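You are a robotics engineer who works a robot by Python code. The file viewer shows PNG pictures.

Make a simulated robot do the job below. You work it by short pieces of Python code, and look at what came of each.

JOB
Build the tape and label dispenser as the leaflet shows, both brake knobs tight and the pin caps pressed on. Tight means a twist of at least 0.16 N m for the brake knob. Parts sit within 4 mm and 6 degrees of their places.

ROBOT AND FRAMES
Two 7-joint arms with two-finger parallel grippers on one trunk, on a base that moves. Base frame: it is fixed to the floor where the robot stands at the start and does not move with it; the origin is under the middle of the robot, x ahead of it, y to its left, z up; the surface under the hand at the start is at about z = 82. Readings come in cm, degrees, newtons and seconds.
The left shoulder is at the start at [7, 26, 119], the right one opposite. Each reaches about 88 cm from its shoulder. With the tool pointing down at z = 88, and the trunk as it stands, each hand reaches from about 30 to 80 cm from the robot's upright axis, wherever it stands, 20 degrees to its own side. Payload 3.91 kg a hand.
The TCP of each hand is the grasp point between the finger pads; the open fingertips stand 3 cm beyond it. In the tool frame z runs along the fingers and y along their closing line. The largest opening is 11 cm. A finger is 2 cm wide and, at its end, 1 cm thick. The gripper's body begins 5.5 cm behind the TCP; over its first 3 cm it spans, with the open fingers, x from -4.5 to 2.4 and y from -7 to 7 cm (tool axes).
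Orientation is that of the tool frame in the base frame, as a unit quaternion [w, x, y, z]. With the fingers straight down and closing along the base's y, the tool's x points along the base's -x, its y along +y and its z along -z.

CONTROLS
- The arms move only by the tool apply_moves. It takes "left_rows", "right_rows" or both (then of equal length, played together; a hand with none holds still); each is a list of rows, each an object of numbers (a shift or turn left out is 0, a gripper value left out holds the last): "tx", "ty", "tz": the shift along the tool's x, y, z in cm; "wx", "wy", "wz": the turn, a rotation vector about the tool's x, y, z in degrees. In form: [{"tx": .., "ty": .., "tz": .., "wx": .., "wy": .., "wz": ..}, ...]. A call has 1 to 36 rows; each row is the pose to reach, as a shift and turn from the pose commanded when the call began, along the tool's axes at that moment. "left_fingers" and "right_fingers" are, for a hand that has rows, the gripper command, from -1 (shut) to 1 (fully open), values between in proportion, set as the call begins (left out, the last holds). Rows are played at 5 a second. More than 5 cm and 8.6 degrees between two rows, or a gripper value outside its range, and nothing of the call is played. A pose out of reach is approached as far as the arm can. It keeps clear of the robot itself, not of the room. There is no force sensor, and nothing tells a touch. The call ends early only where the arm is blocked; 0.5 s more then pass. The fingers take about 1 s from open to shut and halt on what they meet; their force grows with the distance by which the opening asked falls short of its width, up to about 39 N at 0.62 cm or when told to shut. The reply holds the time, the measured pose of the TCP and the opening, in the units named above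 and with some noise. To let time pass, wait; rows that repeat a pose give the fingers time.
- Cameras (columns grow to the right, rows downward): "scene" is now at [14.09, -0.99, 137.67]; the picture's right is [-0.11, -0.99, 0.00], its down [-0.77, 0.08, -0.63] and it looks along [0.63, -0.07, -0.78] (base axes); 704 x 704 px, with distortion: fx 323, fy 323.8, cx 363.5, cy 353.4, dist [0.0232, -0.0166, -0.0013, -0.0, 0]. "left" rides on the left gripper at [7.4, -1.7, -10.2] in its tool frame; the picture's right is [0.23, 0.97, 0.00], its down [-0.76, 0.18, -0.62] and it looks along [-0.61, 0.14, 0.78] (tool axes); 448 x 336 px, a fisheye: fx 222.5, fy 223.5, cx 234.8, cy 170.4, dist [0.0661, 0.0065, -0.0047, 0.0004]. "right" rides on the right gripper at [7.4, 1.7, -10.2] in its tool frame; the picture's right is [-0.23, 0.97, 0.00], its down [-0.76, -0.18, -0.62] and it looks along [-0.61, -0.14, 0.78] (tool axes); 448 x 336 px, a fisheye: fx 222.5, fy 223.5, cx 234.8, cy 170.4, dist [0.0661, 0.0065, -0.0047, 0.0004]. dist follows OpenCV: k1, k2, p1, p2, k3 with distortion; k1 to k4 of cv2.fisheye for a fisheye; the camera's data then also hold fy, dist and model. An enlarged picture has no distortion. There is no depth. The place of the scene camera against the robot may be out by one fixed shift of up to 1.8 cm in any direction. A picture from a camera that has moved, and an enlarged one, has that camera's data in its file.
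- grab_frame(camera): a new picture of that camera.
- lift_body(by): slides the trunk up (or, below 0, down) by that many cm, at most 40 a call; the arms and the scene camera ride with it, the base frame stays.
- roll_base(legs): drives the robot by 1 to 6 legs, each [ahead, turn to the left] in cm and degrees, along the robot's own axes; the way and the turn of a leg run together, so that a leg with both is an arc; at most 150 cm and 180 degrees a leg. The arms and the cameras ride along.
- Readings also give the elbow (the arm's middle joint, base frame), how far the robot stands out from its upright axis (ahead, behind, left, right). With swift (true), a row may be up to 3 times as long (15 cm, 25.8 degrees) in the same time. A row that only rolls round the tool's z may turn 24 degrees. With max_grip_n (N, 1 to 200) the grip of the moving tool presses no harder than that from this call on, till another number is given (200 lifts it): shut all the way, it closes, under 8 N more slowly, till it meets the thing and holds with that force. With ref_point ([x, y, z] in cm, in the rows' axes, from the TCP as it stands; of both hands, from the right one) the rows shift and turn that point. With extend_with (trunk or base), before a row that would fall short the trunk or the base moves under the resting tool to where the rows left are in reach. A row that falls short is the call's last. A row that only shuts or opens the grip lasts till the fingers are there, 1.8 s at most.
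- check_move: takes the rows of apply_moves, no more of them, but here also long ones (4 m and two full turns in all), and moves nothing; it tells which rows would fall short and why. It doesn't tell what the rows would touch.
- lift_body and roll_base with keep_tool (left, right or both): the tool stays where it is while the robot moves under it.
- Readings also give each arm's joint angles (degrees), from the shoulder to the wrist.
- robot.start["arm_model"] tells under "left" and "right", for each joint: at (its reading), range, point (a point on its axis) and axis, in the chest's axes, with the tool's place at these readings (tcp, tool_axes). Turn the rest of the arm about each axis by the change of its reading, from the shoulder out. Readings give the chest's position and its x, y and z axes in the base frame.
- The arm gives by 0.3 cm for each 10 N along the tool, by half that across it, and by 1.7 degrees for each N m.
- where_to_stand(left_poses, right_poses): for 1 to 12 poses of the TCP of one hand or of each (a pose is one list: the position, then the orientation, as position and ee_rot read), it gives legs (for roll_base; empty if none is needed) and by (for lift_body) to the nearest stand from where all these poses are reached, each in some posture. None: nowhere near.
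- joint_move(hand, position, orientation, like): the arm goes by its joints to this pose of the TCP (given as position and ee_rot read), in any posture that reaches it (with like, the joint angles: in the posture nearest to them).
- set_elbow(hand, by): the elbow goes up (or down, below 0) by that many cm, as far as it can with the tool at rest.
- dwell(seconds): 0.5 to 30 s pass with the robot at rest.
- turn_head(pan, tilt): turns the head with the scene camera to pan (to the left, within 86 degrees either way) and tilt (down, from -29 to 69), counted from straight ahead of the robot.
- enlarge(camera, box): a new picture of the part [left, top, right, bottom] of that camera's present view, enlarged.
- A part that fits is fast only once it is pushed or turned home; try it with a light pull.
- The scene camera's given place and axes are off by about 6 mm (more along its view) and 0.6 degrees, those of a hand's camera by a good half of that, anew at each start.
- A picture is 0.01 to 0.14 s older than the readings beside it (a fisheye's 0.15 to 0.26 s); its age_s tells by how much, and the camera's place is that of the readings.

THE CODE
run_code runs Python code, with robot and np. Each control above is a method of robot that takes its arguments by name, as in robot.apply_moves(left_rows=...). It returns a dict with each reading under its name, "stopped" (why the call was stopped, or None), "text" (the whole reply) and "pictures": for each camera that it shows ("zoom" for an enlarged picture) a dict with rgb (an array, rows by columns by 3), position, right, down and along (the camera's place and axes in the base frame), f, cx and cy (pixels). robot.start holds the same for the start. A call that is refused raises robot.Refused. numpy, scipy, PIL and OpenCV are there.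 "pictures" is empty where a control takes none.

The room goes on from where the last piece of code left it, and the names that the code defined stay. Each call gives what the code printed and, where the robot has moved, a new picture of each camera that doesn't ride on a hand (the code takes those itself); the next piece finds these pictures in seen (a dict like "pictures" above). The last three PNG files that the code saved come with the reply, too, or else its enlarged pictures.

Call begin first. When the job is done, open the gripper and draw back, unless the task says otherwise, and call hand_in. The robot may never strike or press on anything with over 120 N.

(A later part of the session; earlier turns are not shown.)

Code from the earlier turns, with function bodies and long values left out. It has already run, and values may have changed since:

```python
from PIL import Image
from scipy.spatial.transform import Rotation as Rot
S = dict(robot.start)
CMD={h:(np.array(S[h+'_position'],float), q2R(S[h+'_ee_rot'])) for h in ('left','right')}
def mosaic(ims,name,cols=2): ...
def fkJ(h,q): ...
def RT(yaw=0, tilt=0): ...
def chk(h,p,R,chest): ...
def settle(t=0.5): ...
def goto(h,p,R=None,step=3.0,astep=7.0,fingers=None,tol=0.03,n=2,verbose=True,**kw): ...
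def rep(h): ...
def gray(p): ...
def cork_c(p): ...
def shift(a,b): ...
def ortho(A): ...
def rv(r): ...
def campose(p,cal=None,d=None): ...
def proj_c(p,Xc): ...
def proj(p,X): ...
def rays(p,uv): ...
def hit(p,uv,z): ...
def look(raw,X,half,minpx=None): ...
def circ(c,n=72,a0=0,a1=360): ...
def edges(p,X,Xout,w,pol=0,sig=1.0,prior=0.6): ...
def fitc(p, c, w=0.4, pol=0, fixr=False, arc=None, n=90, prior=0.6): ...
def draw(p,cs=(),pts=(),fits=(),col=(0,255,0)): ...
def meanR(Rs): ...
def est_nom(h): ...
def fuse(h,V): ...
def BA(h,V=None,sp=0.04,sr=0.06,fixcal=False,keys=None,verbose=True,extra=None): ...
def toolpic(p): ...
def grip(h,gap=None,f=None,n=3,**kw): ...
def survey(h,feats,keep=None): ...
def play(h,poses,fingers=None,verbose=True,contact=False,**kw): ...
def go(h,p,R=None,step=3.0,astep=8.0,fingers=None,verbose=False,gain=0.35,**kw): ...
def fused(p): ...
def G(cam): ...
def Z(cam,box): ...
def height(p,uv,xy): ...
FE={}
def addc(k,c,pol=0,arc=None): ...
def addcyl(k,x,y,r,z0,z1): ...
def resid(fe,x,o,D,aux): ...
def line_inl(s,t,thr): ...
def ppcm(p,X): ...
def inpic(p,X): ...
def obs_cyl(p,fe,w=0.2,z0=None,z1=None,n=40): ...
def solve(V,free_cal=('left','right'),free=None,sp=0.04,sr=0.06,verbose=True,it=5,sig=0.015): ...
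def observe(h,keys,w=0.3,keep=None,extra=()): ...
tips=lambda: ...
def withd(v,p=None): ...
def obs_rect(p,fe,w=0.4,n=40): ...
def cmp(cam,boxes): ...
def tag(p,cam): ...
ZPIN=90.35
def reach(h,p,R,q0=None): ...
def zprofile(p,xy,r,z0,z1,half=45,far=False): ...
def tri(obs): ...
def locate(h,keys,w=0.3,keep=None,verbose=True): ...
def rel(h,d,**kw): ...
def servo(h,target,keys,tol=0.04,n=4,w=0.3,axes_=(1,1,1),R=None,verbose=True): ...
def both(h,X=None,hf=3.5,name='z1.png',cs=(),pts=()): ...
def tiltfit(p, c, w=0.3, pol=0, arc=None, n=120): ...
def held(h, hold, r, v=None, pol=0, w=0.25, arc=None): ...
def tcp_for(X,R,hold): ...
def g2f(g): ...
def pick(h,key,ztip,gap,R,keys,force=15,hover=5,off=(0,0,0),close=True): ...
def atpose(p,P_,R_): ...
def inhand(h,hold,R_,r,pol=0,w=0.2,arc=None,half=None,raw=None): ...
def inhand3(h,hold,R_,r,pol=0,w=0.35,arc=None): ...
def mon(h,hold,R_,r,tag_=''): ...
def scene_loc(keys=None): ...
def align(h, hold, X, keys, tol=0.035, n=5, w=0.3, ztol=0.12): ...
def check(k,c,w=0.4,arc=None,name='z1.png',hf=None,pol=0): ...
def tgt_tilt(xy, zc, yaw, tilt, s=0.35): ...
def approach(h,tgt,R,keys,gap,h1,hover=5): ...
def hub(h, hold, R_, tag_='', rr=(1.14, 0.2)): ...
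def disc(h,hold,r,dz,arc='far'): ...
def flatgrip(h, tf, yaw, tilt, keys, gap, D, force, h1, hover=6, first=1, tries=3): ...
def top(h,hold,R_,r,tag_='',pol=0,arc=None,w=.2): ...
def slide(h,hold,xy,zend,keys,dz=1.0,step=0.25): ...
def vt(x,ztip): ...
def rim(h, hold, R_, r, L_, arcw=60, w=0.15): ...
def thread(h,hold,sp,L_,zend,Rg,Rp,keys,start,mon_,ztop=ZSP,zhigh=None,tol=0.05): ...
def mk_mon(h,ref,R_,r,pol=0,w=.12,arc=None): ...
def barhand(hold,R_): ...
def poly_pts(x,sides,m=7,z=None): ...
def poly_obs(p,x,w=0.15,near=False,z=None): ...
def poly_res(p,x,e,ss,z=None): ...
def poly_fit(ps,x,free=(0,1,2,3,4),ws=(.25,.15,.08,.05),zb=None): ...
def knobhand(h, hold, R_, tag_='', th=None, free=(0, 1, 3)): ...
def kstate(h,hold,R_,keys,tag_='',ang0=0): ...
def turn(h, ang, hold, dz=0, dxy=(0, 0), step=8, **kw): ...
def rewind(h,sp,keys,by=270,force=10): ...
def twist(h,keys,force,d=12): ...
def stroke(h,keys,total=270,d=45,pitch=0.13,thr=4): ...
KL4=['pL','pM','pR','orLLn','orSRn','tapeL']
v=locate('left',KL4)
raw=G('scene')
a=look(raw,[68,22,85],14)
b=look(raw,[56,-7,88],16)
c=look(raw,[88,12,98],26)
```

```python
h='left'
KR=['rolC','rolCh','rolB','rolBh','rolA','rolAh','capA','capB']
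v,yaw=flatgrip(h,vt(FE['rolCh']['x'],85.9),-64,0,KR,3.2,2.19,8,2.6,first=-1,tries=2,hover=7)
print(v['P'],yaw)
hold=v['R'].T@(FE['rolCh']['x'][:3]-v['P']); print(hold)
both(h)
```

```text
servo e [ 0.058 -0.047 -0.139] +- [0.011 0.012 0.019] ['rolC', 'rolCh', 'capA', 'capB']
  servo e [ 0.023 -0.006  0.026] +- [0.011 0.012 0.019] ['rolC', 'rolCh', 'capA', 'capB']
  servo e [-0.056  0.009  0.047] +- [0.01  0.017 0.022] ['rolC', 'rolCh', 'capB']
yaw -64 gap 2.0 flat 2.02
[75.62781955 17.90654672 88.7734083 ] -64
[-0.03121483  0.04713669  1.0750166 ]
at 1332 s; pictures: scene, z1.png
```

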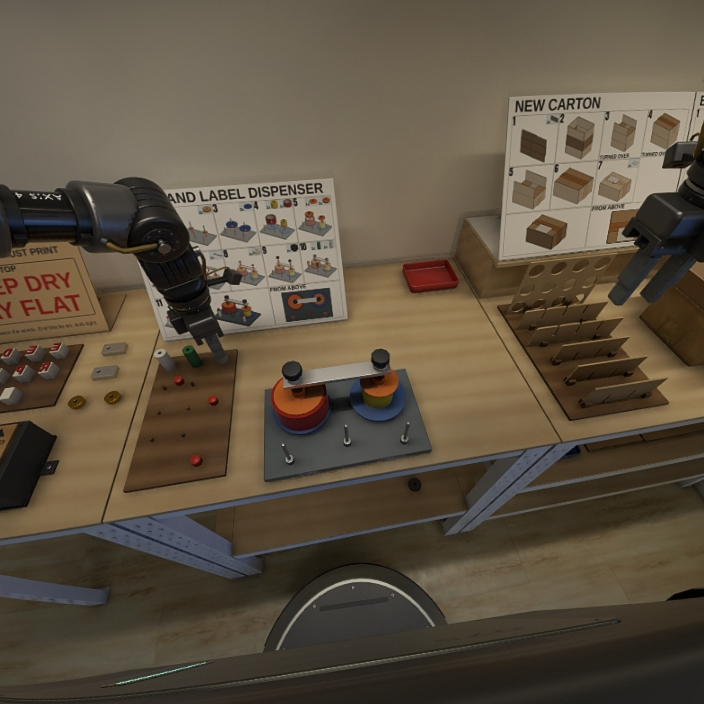

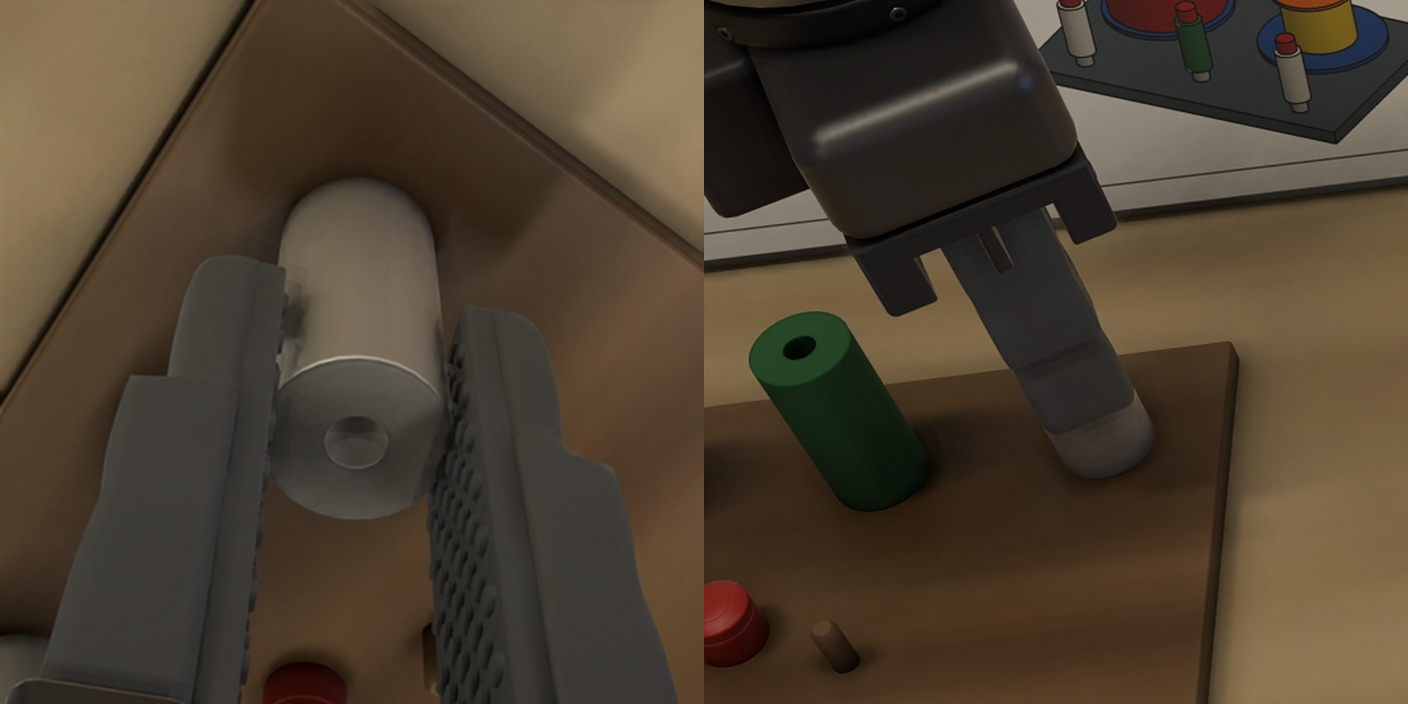

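```python
Rg=RT(-64)
h0,f,p0_=top(h,hold,Rg,1.095,'before')
rel(h,[0,0,1.0],step=0.25); top(h,h0,Rg,1.095,'1cm')
rel(h,[0,0,2.0],step=0.4); top(h,h0,Rg,1.095,'3cm')
rel(h,[0,0,3.0],step=0.8)
h1,f1,p1=top(h,h0,Rg,1.095,'up')
h1b,f1b,p1b=top(h,h0,Rg,0.355,'bore')
h2,f2,p2=rim(h,h1,Rg,1.095,4.8)
mosaic([draw(p1,fits=[f1]),draw(p1b,fits=[f1b]),draw(p2,fits=[f2])],'z1.png')
print(reach(h,[52.934,-17.107,90.9],RT(-64)))
```

```text
before [-0.064  0.015  1.075] r 1.096 0.71 gap 2.0 t 1332.1
1cm [-0.064  0.013  1.075] r 1.096 0.71 gap 2.0 t 1333.9
3cm [-0.064  0.011  1.075] r 1.096 0.7 gap 2.0 t 1335.7
up [-0.063  0.011  1.075] r 1.095 0.69 gap 2.0 t 1337.4
bore [-0.044  0.005  1.075] r 0.34 0.96 gap 2.0 t 1337.4
rim [-0.046 -0.005  1.075] 1.0
([95, -18, -99, 92, -79, 4, -44], np.float64(0.3), [57, 6, 122])
at 1337 s; pictures: scene, z1.png
```

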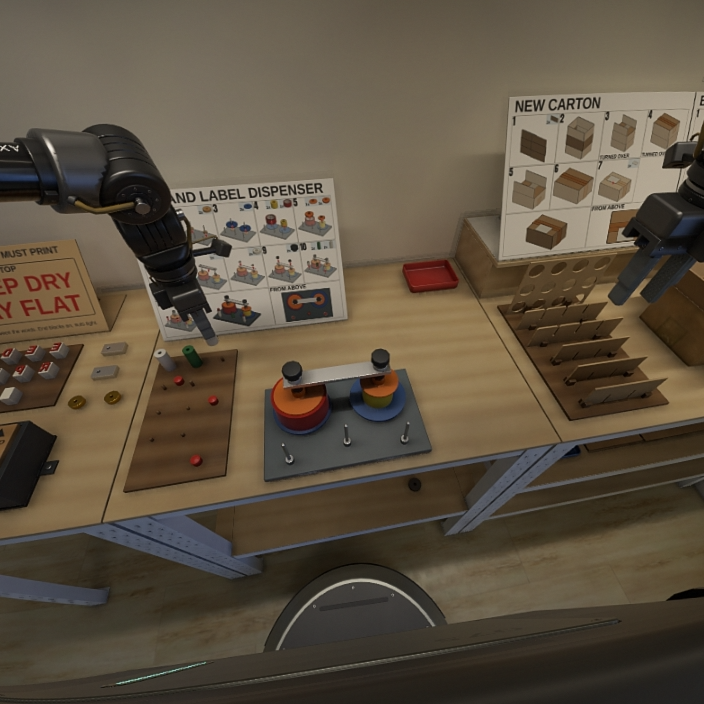

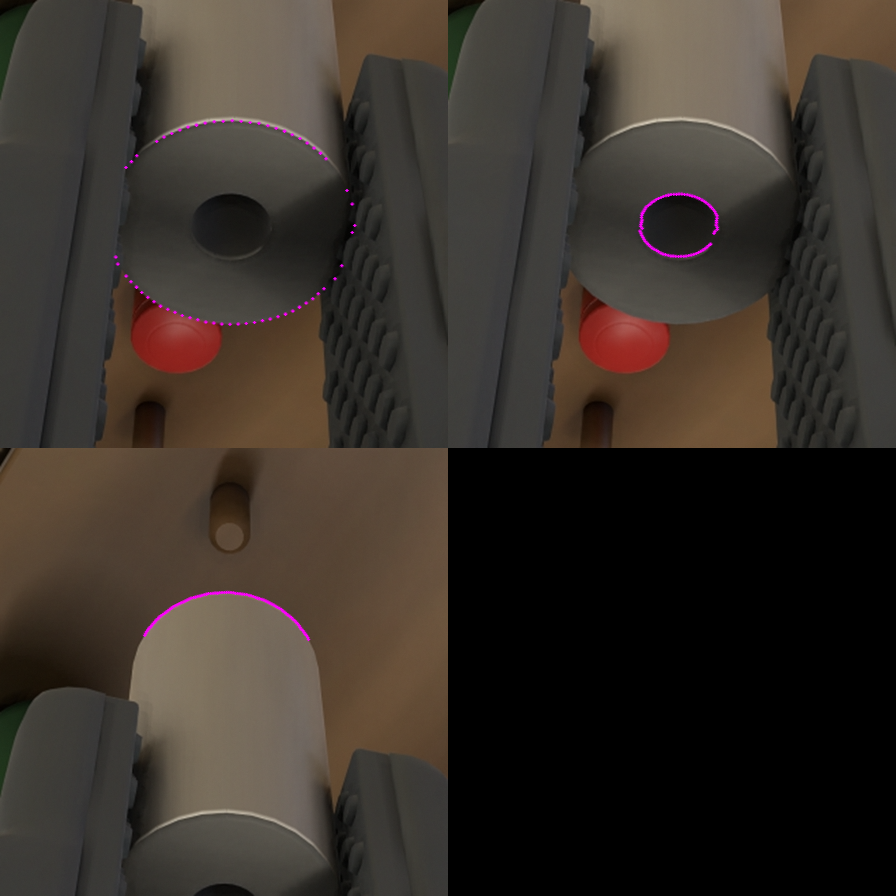

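```python
hold=np.array([-0.046,0.0,1.075])
for z in [90.8,94,96.6,98,100]:
    print(z,reach(h,[52.934,-17.107,z],RT(-64)))
print(S['left_joint angles'], {k:S[k] for k in S if 'chest' in k})
```

```text
90.8 ([95, -18, -99, 92, -79, 4, -44], np.float64(0.3), [57, 6, 121])
94 ([99, -18, -97, 93, -79, 8, -43], np.float64(0.2), [57, 6, 124])
96.6 ([103, -18, -96, 93, -79, 12, -42], np.float64(0.1), [56, 6, 127])
98 ([106, -18, -96, 93, -78, 14, -42], np.float64(0.0), [56, 6, 128])
100 ([113, -18, -100, 95, -71, 20, -40], np.float64(0.0), [54, 6, 132])
[108.7, 20.0, -124.7, 81.2, -64.7, 21.5, -93.3] {'chest position': [15.03, -5.1, 119.1], 'chest axes': [[1.0, 0.0006, -0.0001], [-0.0006, 1.0, 0.0001], [0.0001, -0.0001, 1.0]]}
at 1337 s; pictures: none, as the robot has not moved
```

```python
Rp=RT(-64); L=4.8; zh=ZPIN+L+1.8
mon=mk_mon(h,h1,Rg,1.095)
go(h,tcp_for([75,17.9,zh],Rg,hold),Rg,step=1.5)
go(h,tcp_for([53,15,zh],Rg,hold),Rg,step=2.0,verbose=True); print(mon('a'))
sp=FE['pR']['x']
r=go(h,tcp_for([sp[0],sp[1],zh],Rp,hold),Rp,step=2.0,verbose=True); print(mon('over'))
keep=[]
v=locate(h,['pL','pM','pR','orLL','orLLn','orSR','orSRn','plate'],keep=keep)
Image.fromarray(v['raw']['rgb']).save('z0.png')
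both(h,np.array([sp[0],sp[1],90.5]),4.5)
```

```text
left at [53.04 15.07 98.01] err [ 0.02  0.11 -0.01] rot [-0.  -0.   0.2] gap 2.0 j [ 117   29 -114  138  -66    9  -48] t 1342.4
a [-0.058  0.011  1.075] r 1.092 0.77 gap 2.0 t 1342.4
True
left at [ 52.71 -17.14  97.93] err [-0.24  0.01 -0.09] rot [-0.3 -0.2  0.1] gap 2.0 j [ 114  -19 -105   96  -64   20  -37] t 1346.8
over [ 0.091 -0.022  1.075] r 1.071 0.79 gap 2.0 t 1346.8
False
  loc [ 52.801 -17.182  97.958] d [ 0.11 -0.02 -0.01] +- [0.015 0.017 0.012] {'pM': 0.009, 'pR': 0.005, 'orSR': 0.009, 'orSRn': 0.011, 'plate': 0.052}
at 1347 s; pictures: scene, z0.png, z1.png
```

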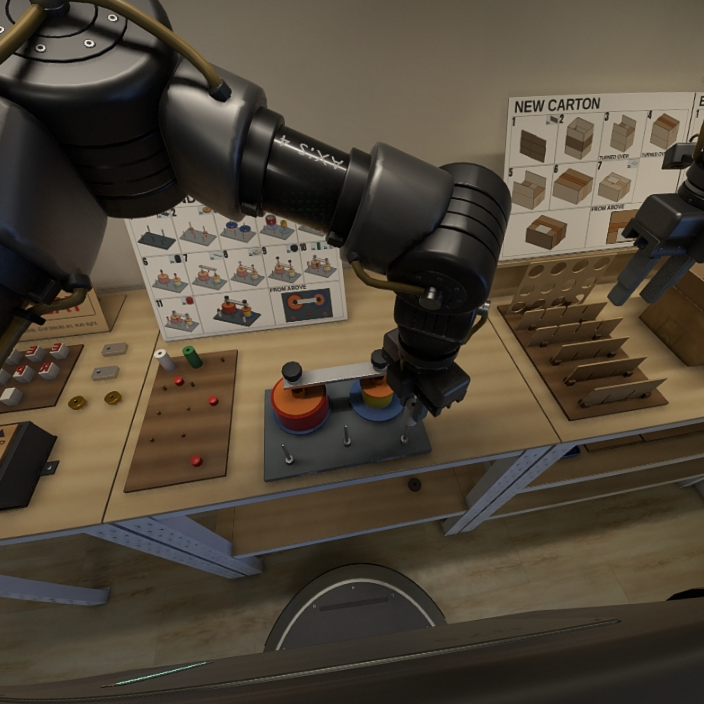

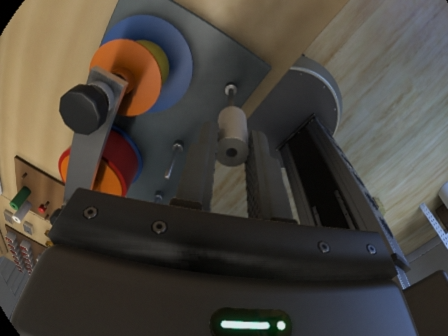

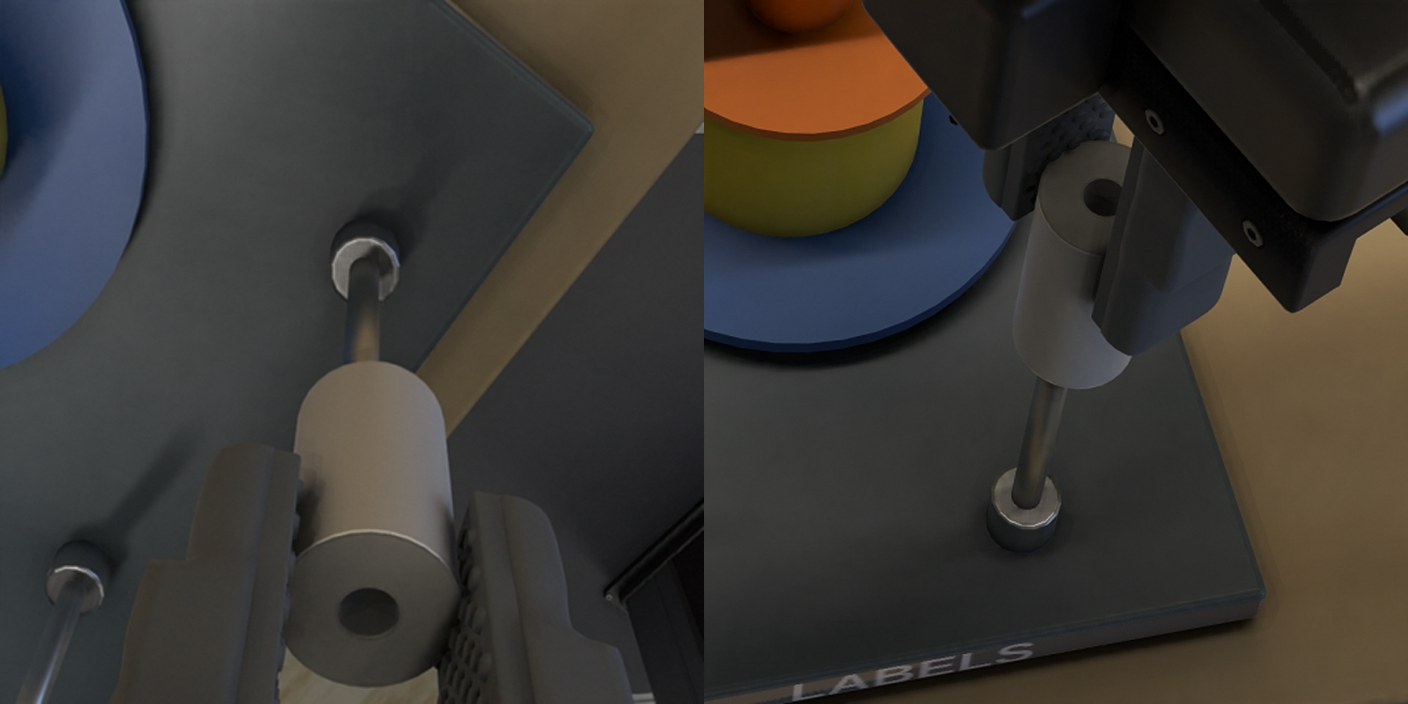

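```python
G(h)
ha,fa,pa=top(h,h1,Rg,1.095,'up',w=.25)
hb,fb,pb=top(h,h1,Rg,0.355,'bore',w=.25)
hc,fc,pc=rim(h,h1,Rg,1.095,4.8,w=.3)
mosaic([draw(pa,fits=[fa]),draw(pb,fits=[fb]),draw(pc,fits=[fc])],'z1.png')
```

```text
up [ 0.091 -0.021  1.075] r 1.071 0.69 gap 2.0 t 1346.8
bore [ 0.106 -0.028  1.075] r 0.338 0.87 gap 2.0 t 1346.8
rim [ 0.041 -0.014  1.075] 1.0
at 1347 s; pictures: z1.png
```

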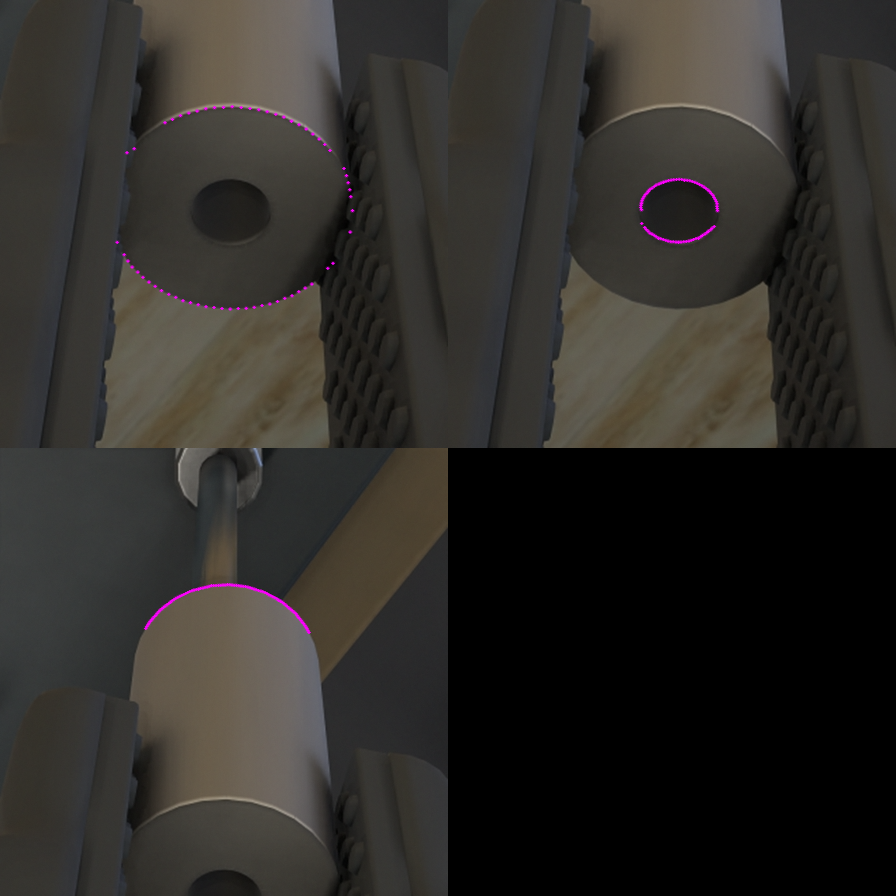

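```python
h1=np.array([-0.06,0.01,1.31])
ha,fa,pa=top(h,h1,Rg,1.095,'up'); hb,fb,pb=top(h,h1,Rg,0.355,'bore'); hc,fc,pc=rim(h,h1,Rg,1.095,4.8)
hold=hc.copy(); mon=mk_mon(h,hb,Rg,0.355)
KP=['pL','pM','pR','orLL','orLLn','orSR','orSRn']
X=[sp[0],sp[1],ZPIN+L+0.35]
go(h,tcp_for(X,Rp,hold),Rp,step=0.6,verbose=True)
v,e=align(h,hold,X,KP,tol=0.05); print(v['stats'], np.degrees(Rot.from_matrix(v['R']@Rp.T).as_rotvec()).round(2))
print(mon('aligned')); rim(h,hb,Rg,1.095,4.8)
both(h,np.array([sp[0],sp[1],90.0]),3.5)
```

```text
up [-0.065  0.012  1.31 ] r 1.094 0.72 gap 2.0 t 1346.8
bore [-0.049  0.005  1.31 ] r 0.345 0.83 gap 2.0 t 1346.8
rim [-0.052  0.01   1.31 ] 1.0
left at [ 52.88 -17.17  96.71] err [-0.09 -0.02 -0.1 ] rot [ 0.2 -0.4 -0.3] gap 2.0 j [ 113  -20 -106   96  -64   19  -38] t 1348.1
  align e [ 0.073  0.025 -0.022] +- [0.018 0.017 0.017] ['pM', 'orSR', 'orSRn']
  align e [0.06  0.059 0.005] +- [0.018 0.017 0.017] ['pM', 'orSR', 'orSRn']
  align e [-0.075 -0.012  0.008] +- [0.018 0.017 0.017] ['pM', 'orSR', 'orSRn']
  align e [-0.071 -0.009  0.004] +- [0.018 0.017 0.017] ['pM', 'orSR', 'orSRn']
  align e [0.028 0.003 0.023] +- [0.018 0.017 0.017] ['pM', 'orSR', 'orSRn']
{'pM': 0.005, 'orSR': 0.012, 'orSRn': 0.009} [ 0.15 -0.31 -0.38]
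aligned [-0.048  0.006  1.31 ] r 0.344 0.87 gap 2.0 t 1351.5
True
rim [-0.052  0.011  1.31 ] 1.0
at 1352 s; pictures: scene, z1.png
```

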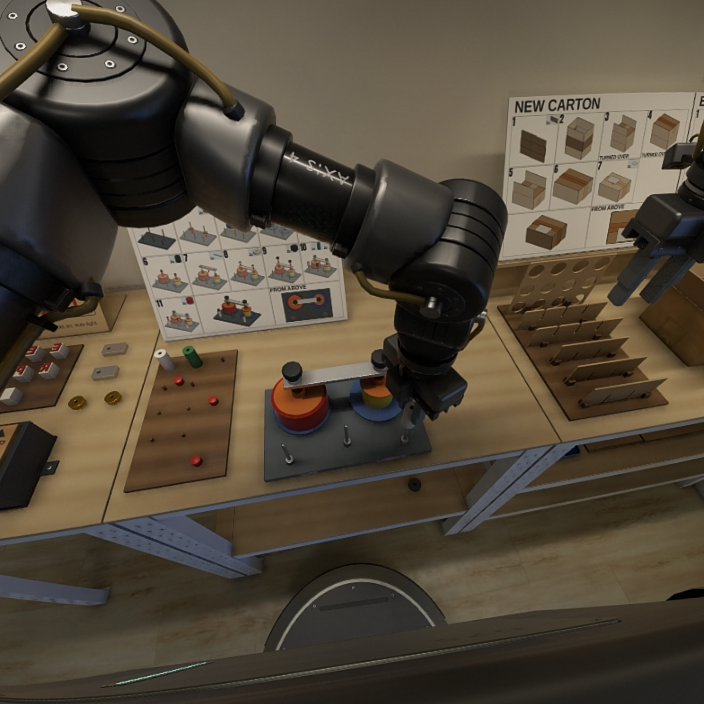

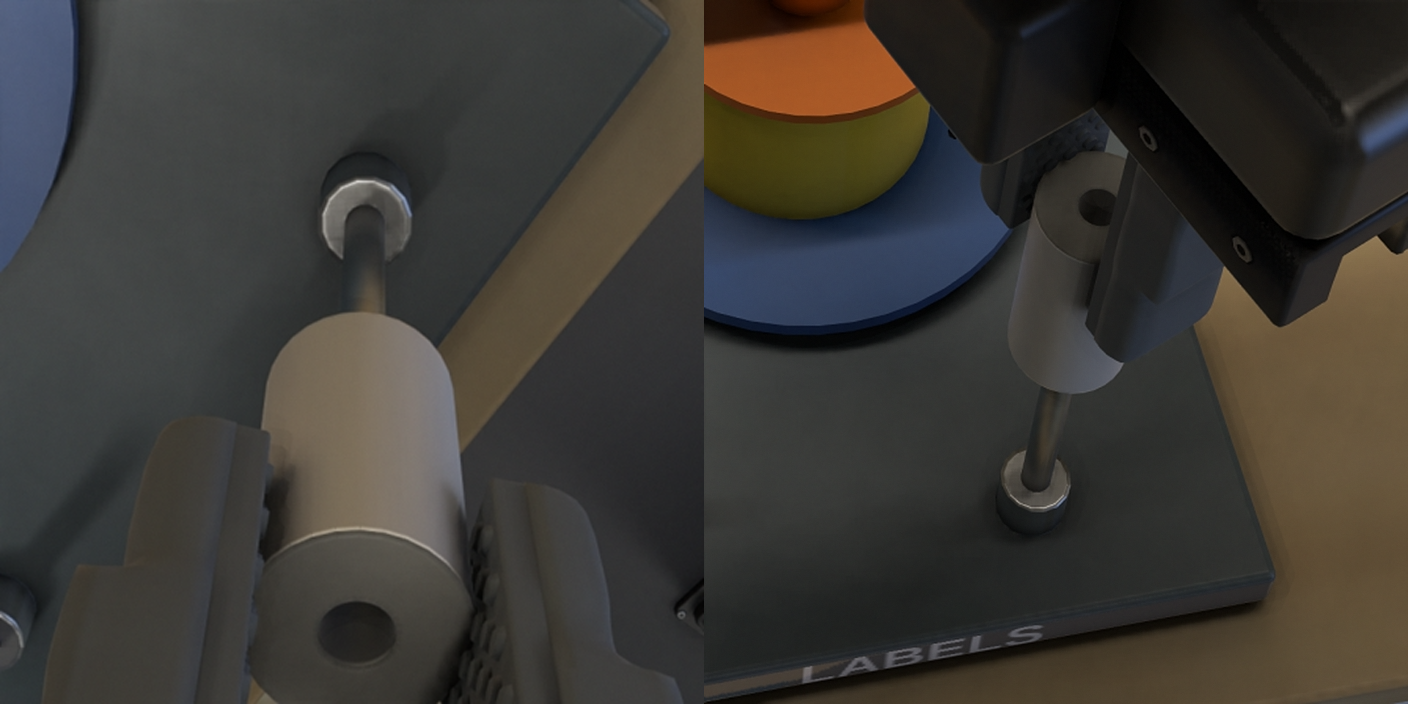

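```python
v,Xh,ok=slide(h,hold,sp,ZPIN+L-1.2,KP,dz=0.8); ok=mon('in') and ok
if ok:
    v,Xh,ok=slide(h,hold,sp,89.85,KP,dz=0.9); print(mon('down'))
print(ok,Xh,S['left_joint angles'])
both(h,np.array([sp[0],sp[1],88.0]),4)
```

```text
slide [ 52.87  -17.063  94.754] lag 0.08 gap 2.0
  slide [ 52.968 -17.162  93.939] lag -0.02 gap 2.0
in [-0.049  0.006  1.31 ] r 0.344 0.86 gap 2.0 t 1354.7
  slide [ 52.962 -17.055  93.012] lag -0.02 gap 2.0
  slide [ 52.977 -17.112  92.12 ] lag 0.01 gap 2.0
  slide [ 52.959 -17.147  91.216] lag -0.0 gap 2.0
  slide [ 52.966 -17.062  90.292] lag -0.02 gap 2.0
  slide [ 52.912 -17.146  89.885] lag 0.04 gap 2.0
down [-0.115 -0.034  1.31 ] r 0.301 0.76 gap 2.0 t 1362.7
True
True [ 52.91172973 -17.14571678  89.88507923] [106.5, -21.7, -111.4, 94.0, -61.7, 13.1, -38.4]
at 1363 s; pictures: scene, z1.png
```

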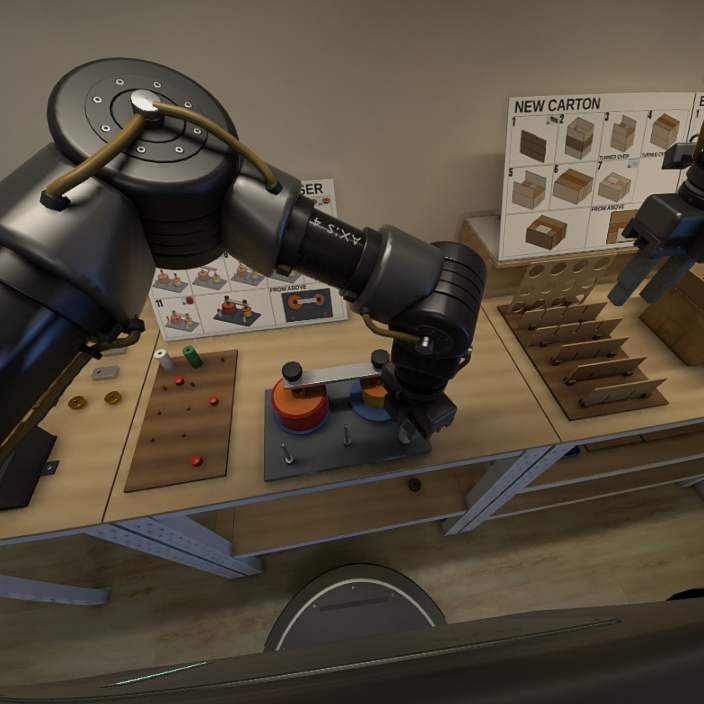

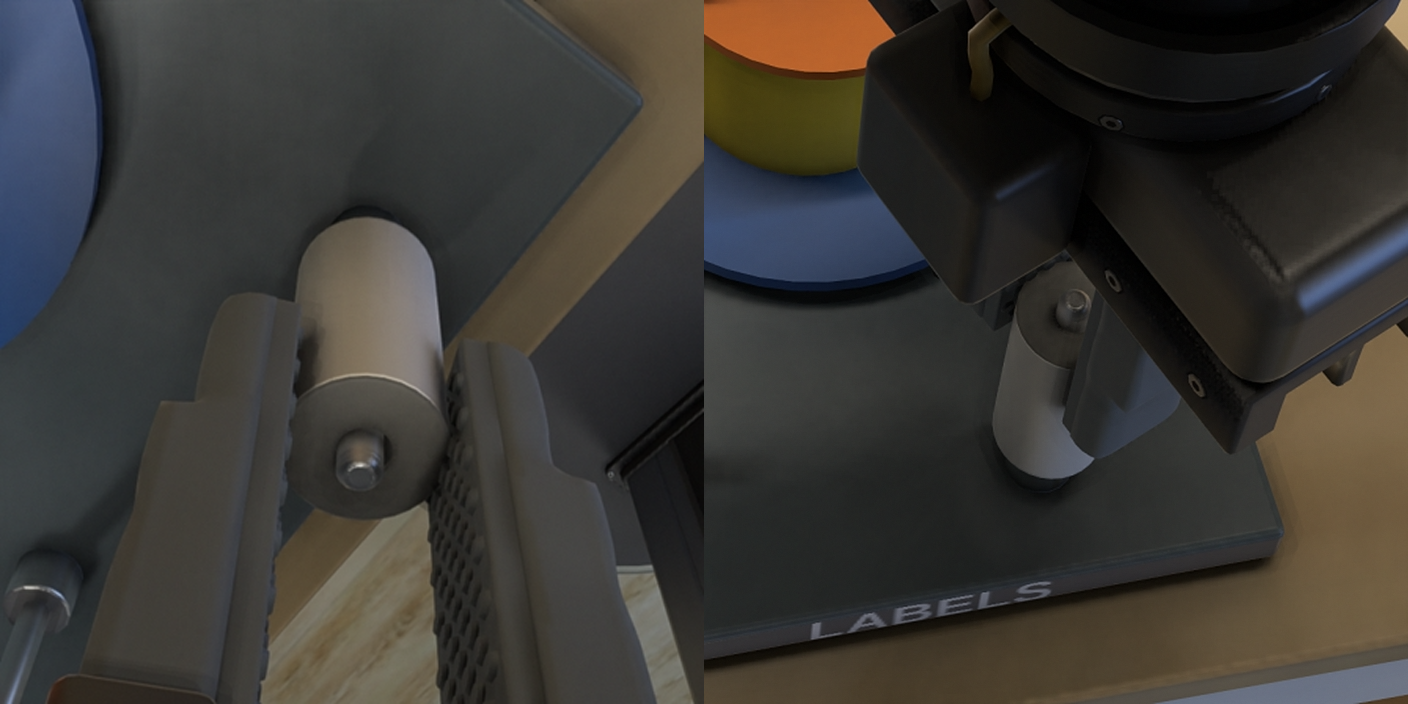

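```python
rel(h,[0,0,-0.15],step=0.15)
grip(h,3.2)
v=locate(h,KP)
b=withd(v,look(withd(v),[sp[0],sp[1],89.7],1.8))
f=fitc(b,[sp[0],sp[1],89.7,1.095],0.3,0); print(f['c'],f['frac'])
rel(h,[0,0,4.5],step=1.0)
go(h,[53,-7,99],Rp,step=2.0)
go(h,[53,15,99],Rp,step=2.5,verbose=True)
SK=['pL','pM','capB','capC','capA','orLL','orSR','rolBh']
check('rolR',[sp[0],sp[1],89.7,1.095],0.3,hf=4)
```

```text
loc [ 52.961 -17.242  91.059] d [ 0.03 -0.01 -0.  ] +- [0.015 0.013 0.016] {'orSR': 0.008, 'orSRn': 0.011}
[ 53.03015045 -17.24165464  89.7          1.07666277] 0.8888888888888888
left at [53.04 15.08 98.9 ] err [ 0.04  0.08 -0.1 ] rot [ 0. -0. -0.] gap 3.17 j [ 119   29 -114  138  -66   10  -49] t 1372.6
rolR free [ 52.8  -17.12  89.75   1.1 ] tilt [ 0.  -0.7] 1.0 | at z [ 52.83 -17.13  89.7    1.1 ] off [-0.11 -0.02]
at 1373 s; pictures: scene, z1.png
```

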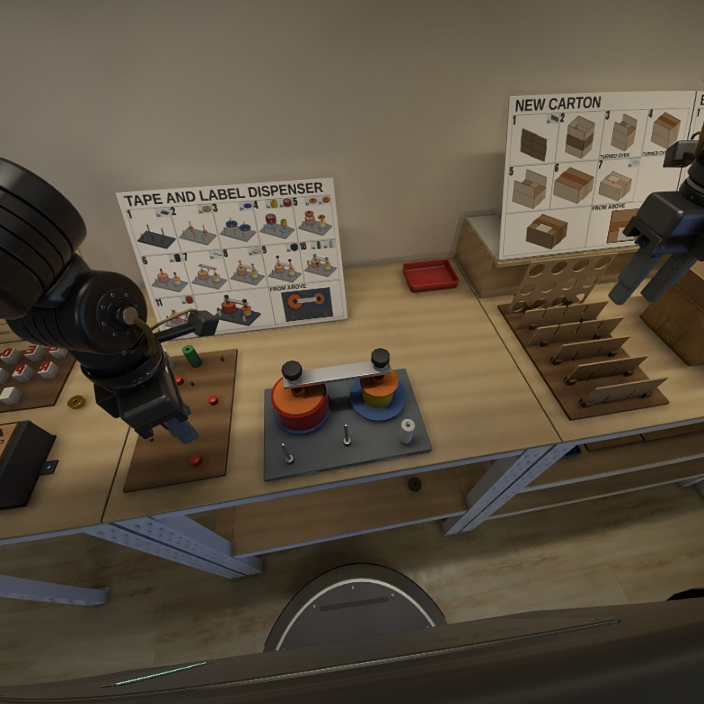

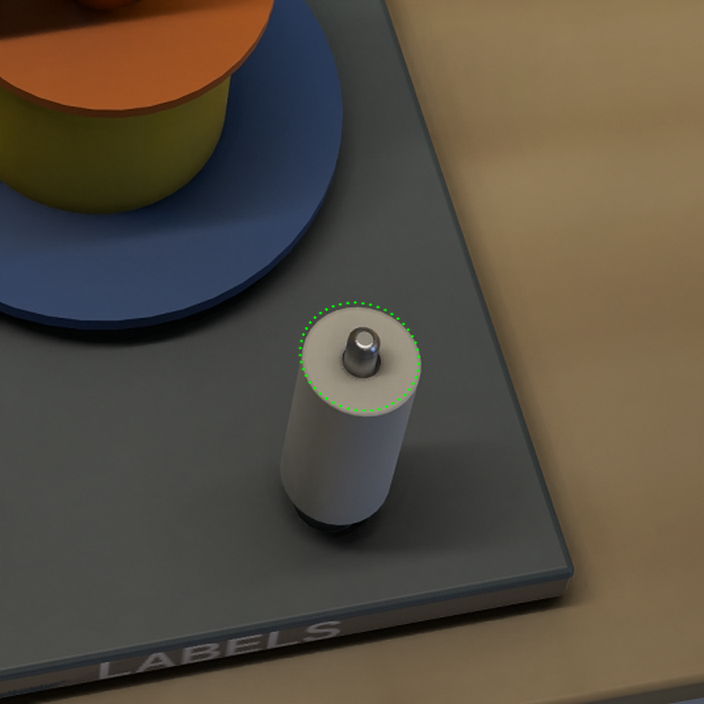

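```python
KR=['rolB','rolBh','rolA','rolAh','capA','capB']
go(h,[72,22,97],Rg,step=2.5)
v,yaw=flatgrip(h,vt(FE['rolBh']['x'],85.7),-64,0,KR,3.2,2.19,8,2.8,first=-1,tries=2,hover=7)
print(v['P'],yaw); Rg=RT(yaw)
hold=v['R'].T@(FE['rolBh']['x'][:3]-v['P']); print(hold)
G(h); h0,f,p0_=top(h,hold,Rg,1.095,'before')
both(h)
```

```text
servo e [-0.095  0.017 -0.062] +- [0.012 0.016 0.017] ['rolB', 'rolBh', 'capA', 'capB']
  servo e [ 0.005 -0.053 -0.008] +- [0.011 0.018 0.017] ['rolB', 'rolBh', 'capB']
yaw -64 gap 2.03 flat 2.02
[75.265172  23.2638511 88.6284278] -64
[0.04943393 0.02094305 0.93106322]
before [-0.019  0.017  0.931] r 1.1 0.73 gap 2.03 t 1382.4
at 1382 s; pictures: scene, z1.png
```

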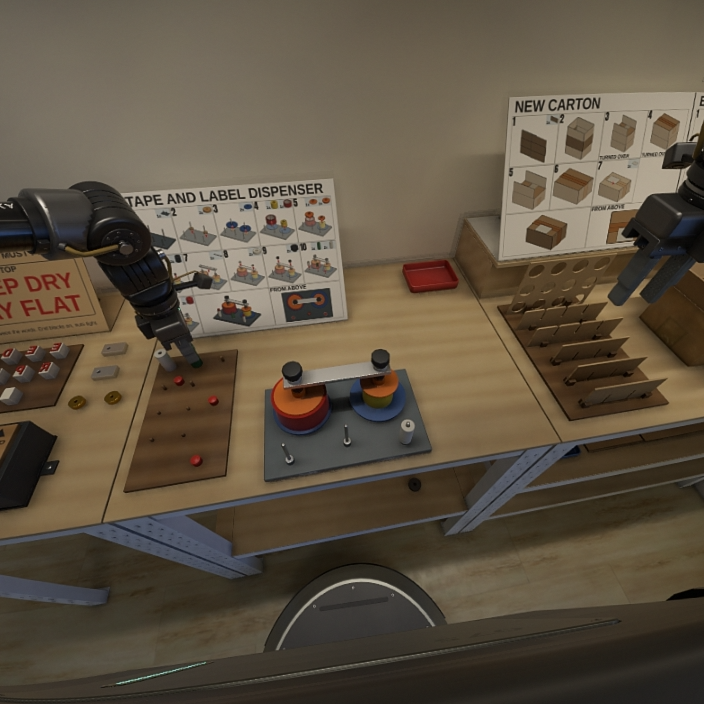

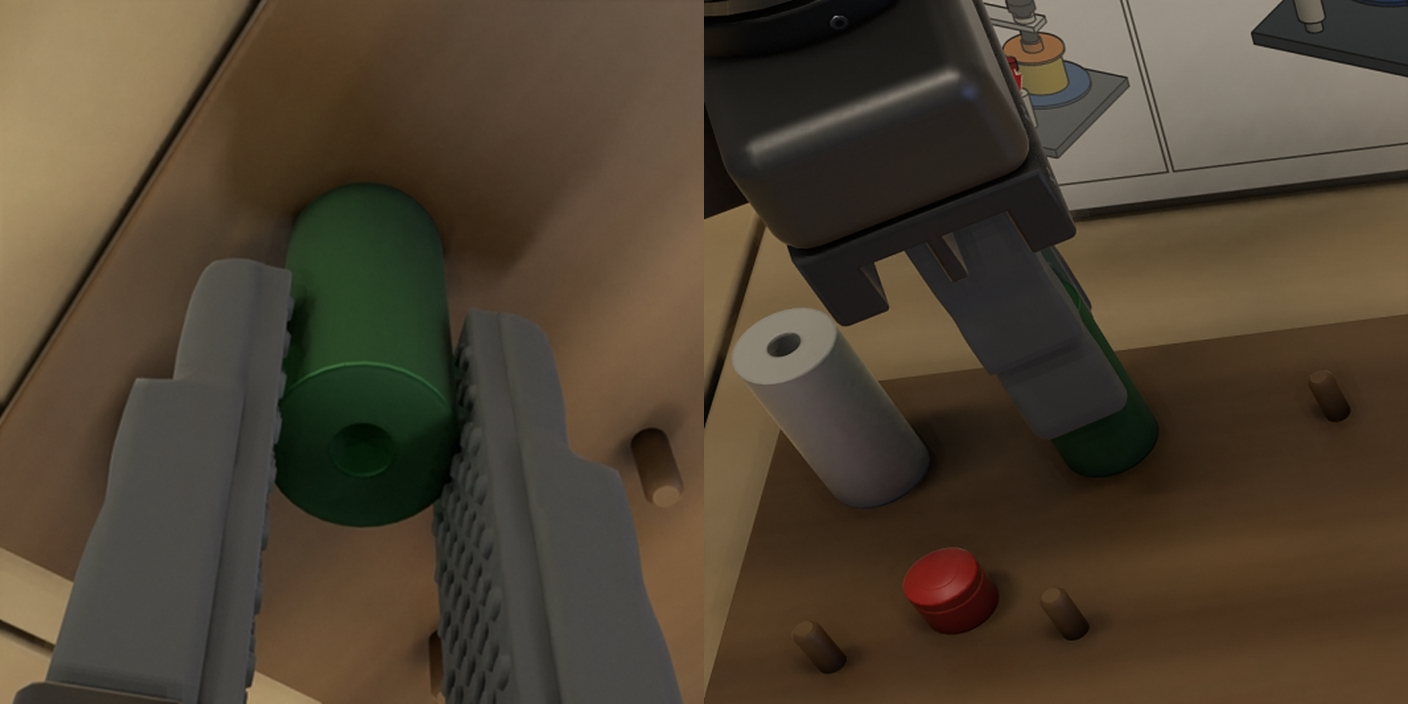

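```python
def meas(h,ref,R_,tag=''):
    G(h)
    ha,fa,pa=top(h,ref,R_,1.095,tag+' top',w=.25); hc,fc,pc=rim(h,ha,R_,1.095,4.8,w=.3)
    meas.pics=[draw(pa,fits=[fa]),draw(pc,fits=[fc])]
    return ha,hc
rel(h,[0,0,1.0],step=0.25); top(h,h0,Rg,1.095,'1cm')
rel(h,[0,0,2.0],step=0.4); top(h,h0,Rg,1.095,'3cm')
rel(h,[0,0,3.0],step=0.8)
h1,hold=meas(h,h0,Rg,'up')
go(h,tcp_for([74,22,zh],Rg,hold),Rg,step=1.5)
go(h,tcp_for([53,15,zh],Rg,hold),Rg,step=1.5,verbose=True); meas(h,h1,Rg,'a')
sp=FE['pM']['x']
r=go(h,tcp_for([sp[0],sp[1],zh],Rp,hold),Rp,step=1.5,verbose=True); ha,hc=meas(h,h1,Rg,'over')
v=locate(h,['pL','pM','orLL','orLLn','orSR','orSRn'])
mosaic(meas.pics,'z0.png')
both(h,np.array([sp[0],sp[1],90.5]),4.5)
```

```text
1cm [-0.016  0.012  0.931] r 1.099 0.74 gap 2.03 t 1384.0
3cm [-0.305  0.017  0.931] r 1.132 0.29 gap 2.03 t 1385.8
up top [-0.141  0.049  0.931] r 0.993 0.32 gap 2.03 t 1387.4
rim [ 0.268 -0.048  0.931] 0.91
left at [52.75 15.25 97.78] err [-0.09  0.03 -0.1 ] rot [-0.1  0.1 -0. ] gap 2.03 j [ 114   30 -111  138  -69    8  -48] t 1392.7
a top [-0.078  0.096  0.931] r 1.055 0.27 gap 2.03 t 1392.7
rim [ 0.378 -0.072  0.931] 0.81
left at [53.42 -6.75 97.78] err [-0.05  0.07 -0.1 ] rot [-0.1  0.1 -0. ] gap 2.03 j [ 112   -4 -104  114  -67   14  -36] t 1396.7
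over top [-0.062  0.114  0.931] r 1.086 0.29 gap 2.03 t 1396.7
rim [ 0.38  -0.06   0.931] 0.8
  loc [53.506 -6.78  97.896] d [0.05 0.01 0.06] +- [0.021 0.019 0.016] {'pM': 0.006, 'orLLn': 0.012}
at 1397 s; pictures: scene, z0.png, z1.png
```

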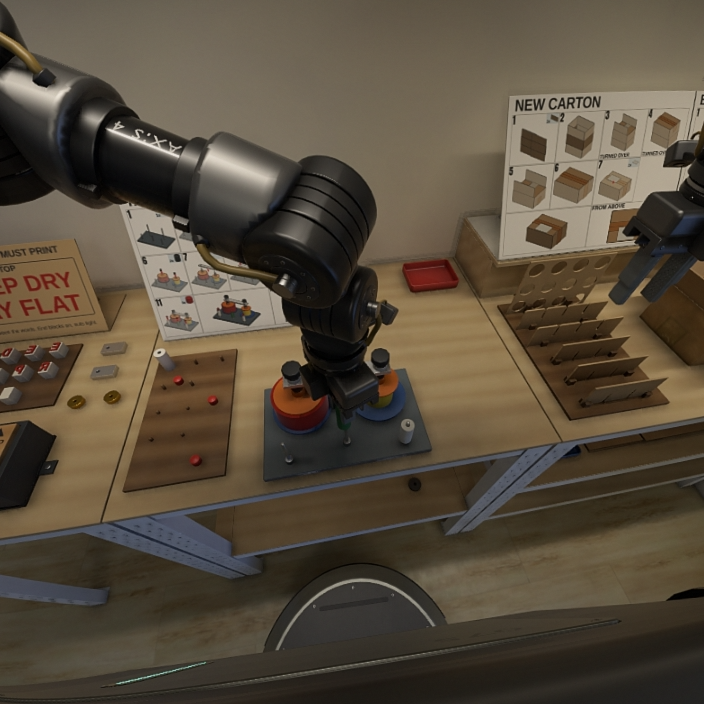

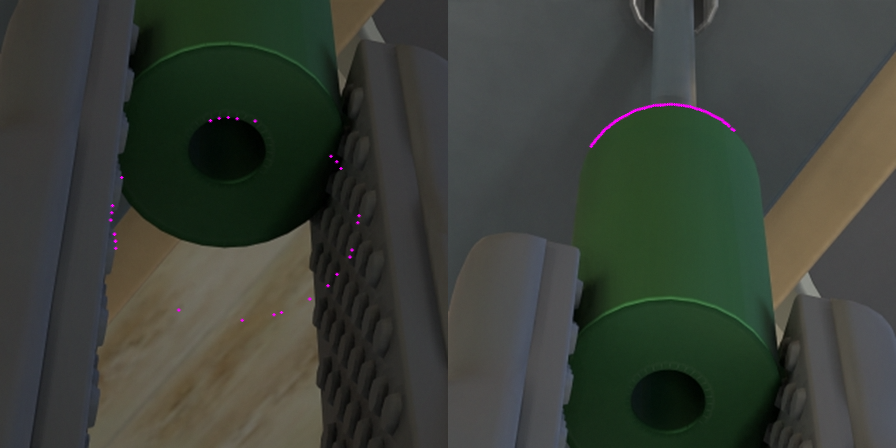

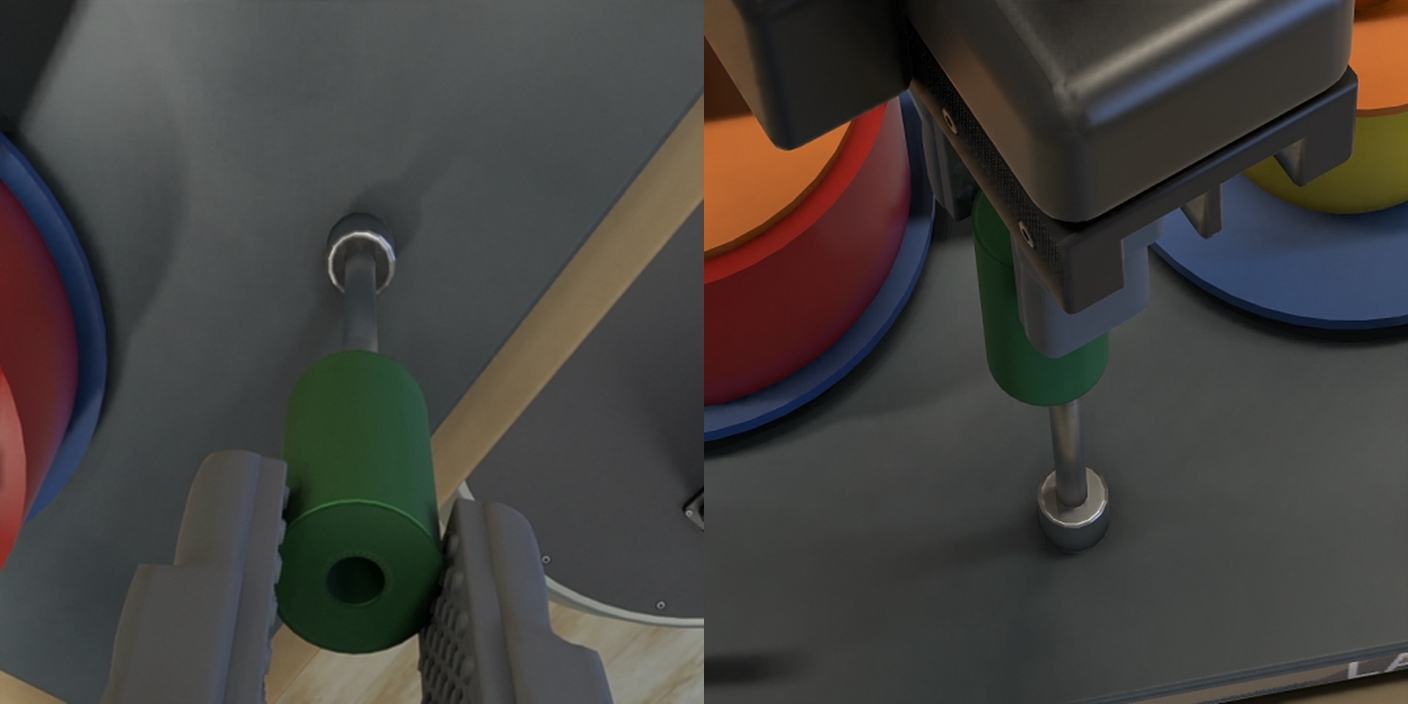

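```python
G(h)
for z in [1.8,1.9,2.0]:
    ref=np.array([-0.02,0.01,z]); ha,fa,pa=top(h,ref,Rg,1.095,'top',w=.2); hb,fb,pb=top(h,ref,Rg,0.355,'bore',w=.15); hc,fc,pc=rim(h,ref,Rg,1.095,4.8,w=.2)
mosaic([draw(pa,fits=[fa]),draw(pb,fits=[fb]),draw(pc,fits=[fc])],'z1.png')
```

```text
top [ 0.131 -0.012  1.8  ] r 1.084 0.73 gap 2.03 t 1396.7
bore [ 0.145 -0.018  1.8  ] r 0.344 0.98 gap 2.03 t 1396.7
rim [ 5.3e-02 -1.0e-03  1.8e+00] 1.0
top [0.068 0.004 1.9  ] r 1.094 0.73 gap 2.03 t 1396.7
bore [ 0.083 -0.003  1.9  ] r 0.347 0.94 gap 2.03 t 1396.7
rim [0.015 0.01  1.9  ] 1.0
top [0.006 0.017 2.   ] r 1.103 0.72 gap 2.03 t 1396.7
bore [0.02  0.011 2.   ] r 0.351 0.99 gap 2.03 t 1396.7
rim [-0.022  0.017  2.   ] 1.0
at 1397 s; pictures: z1.png
```

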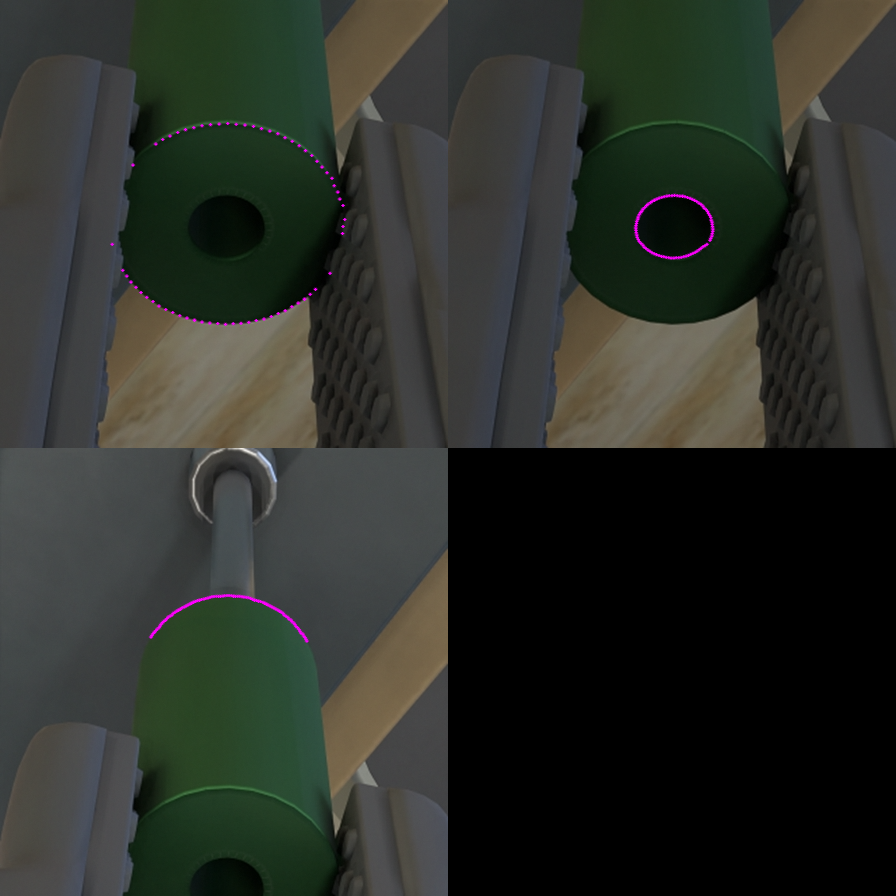

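```python
ref=np.array([0.03,0.01,1.95]); hb,fb,pb=top(h,ref,Rg,0.355,'bore',w=.15); hc,fc,pc=rim(h,ref,Rg,1.095,4.8,w=.2)
hold=hc.copy(); mon=mk_mon(h,hb,Rg,0.355)
KP=['pL','pM','orLL','orLLn','orSR','orSRn','tapeL']
X=[sp[0],sp[1],ZPIN+L+0.45]
go(h,tcp_for(X,Rp,hold),Rp,step=0.4,verbose=True)
v,e=align(h,hold,X,KP,tol=0.05); print(v['stats'], np.degrees(Rot.from_matrix(v['R']@Rp.T).as_rotvec()).round(2))
ok=mon('aligned') and np.abs(e[:2]).max()<0.08
if ok:
    v,Xh,ok=slide(h,hold,sp,ZPIN+L-1.2,KP,dz=0.85); ok=mon('in') and ok
print(ok)
both(h,np.array([sp[0],sp[1],90.0]),3.5)
```

```text
bore [0.051 0.004 1.95 ] r 0.35 0.98 gap 2.03 t 1396.7
rim [-0.005  0.017  1.95 ] 1.0
left at [53.59 -6.97 97.49] err [-0.05  0.06 -0.06] rot [-0.1  0.1 -0. ] gap 2.03 j [ 112   -4 -104  113  -67   14  -37] t 1398.1
  align e [-0.017 -0.046  0.029] +- [0.021 0.02  0.023] ['orLLn']
{'orLLn': 0.006} [0.06 0.02 0.06]
aligned [0.051 0.004 1.95 ] r 0.349 0.98 gap 2.03 t 1398.1
  slide [53.715 -7.015 94.749] lag 0.03 gap 2.03
  slide [53.631 -7.064 93.916] lag -0.03 gap 2.03
in [0.051 0.004 1.95 ] r 0.35 0.98 gap 2.03 t 1401.4
True
at 1401 s; pictures: scene, z1.png
```

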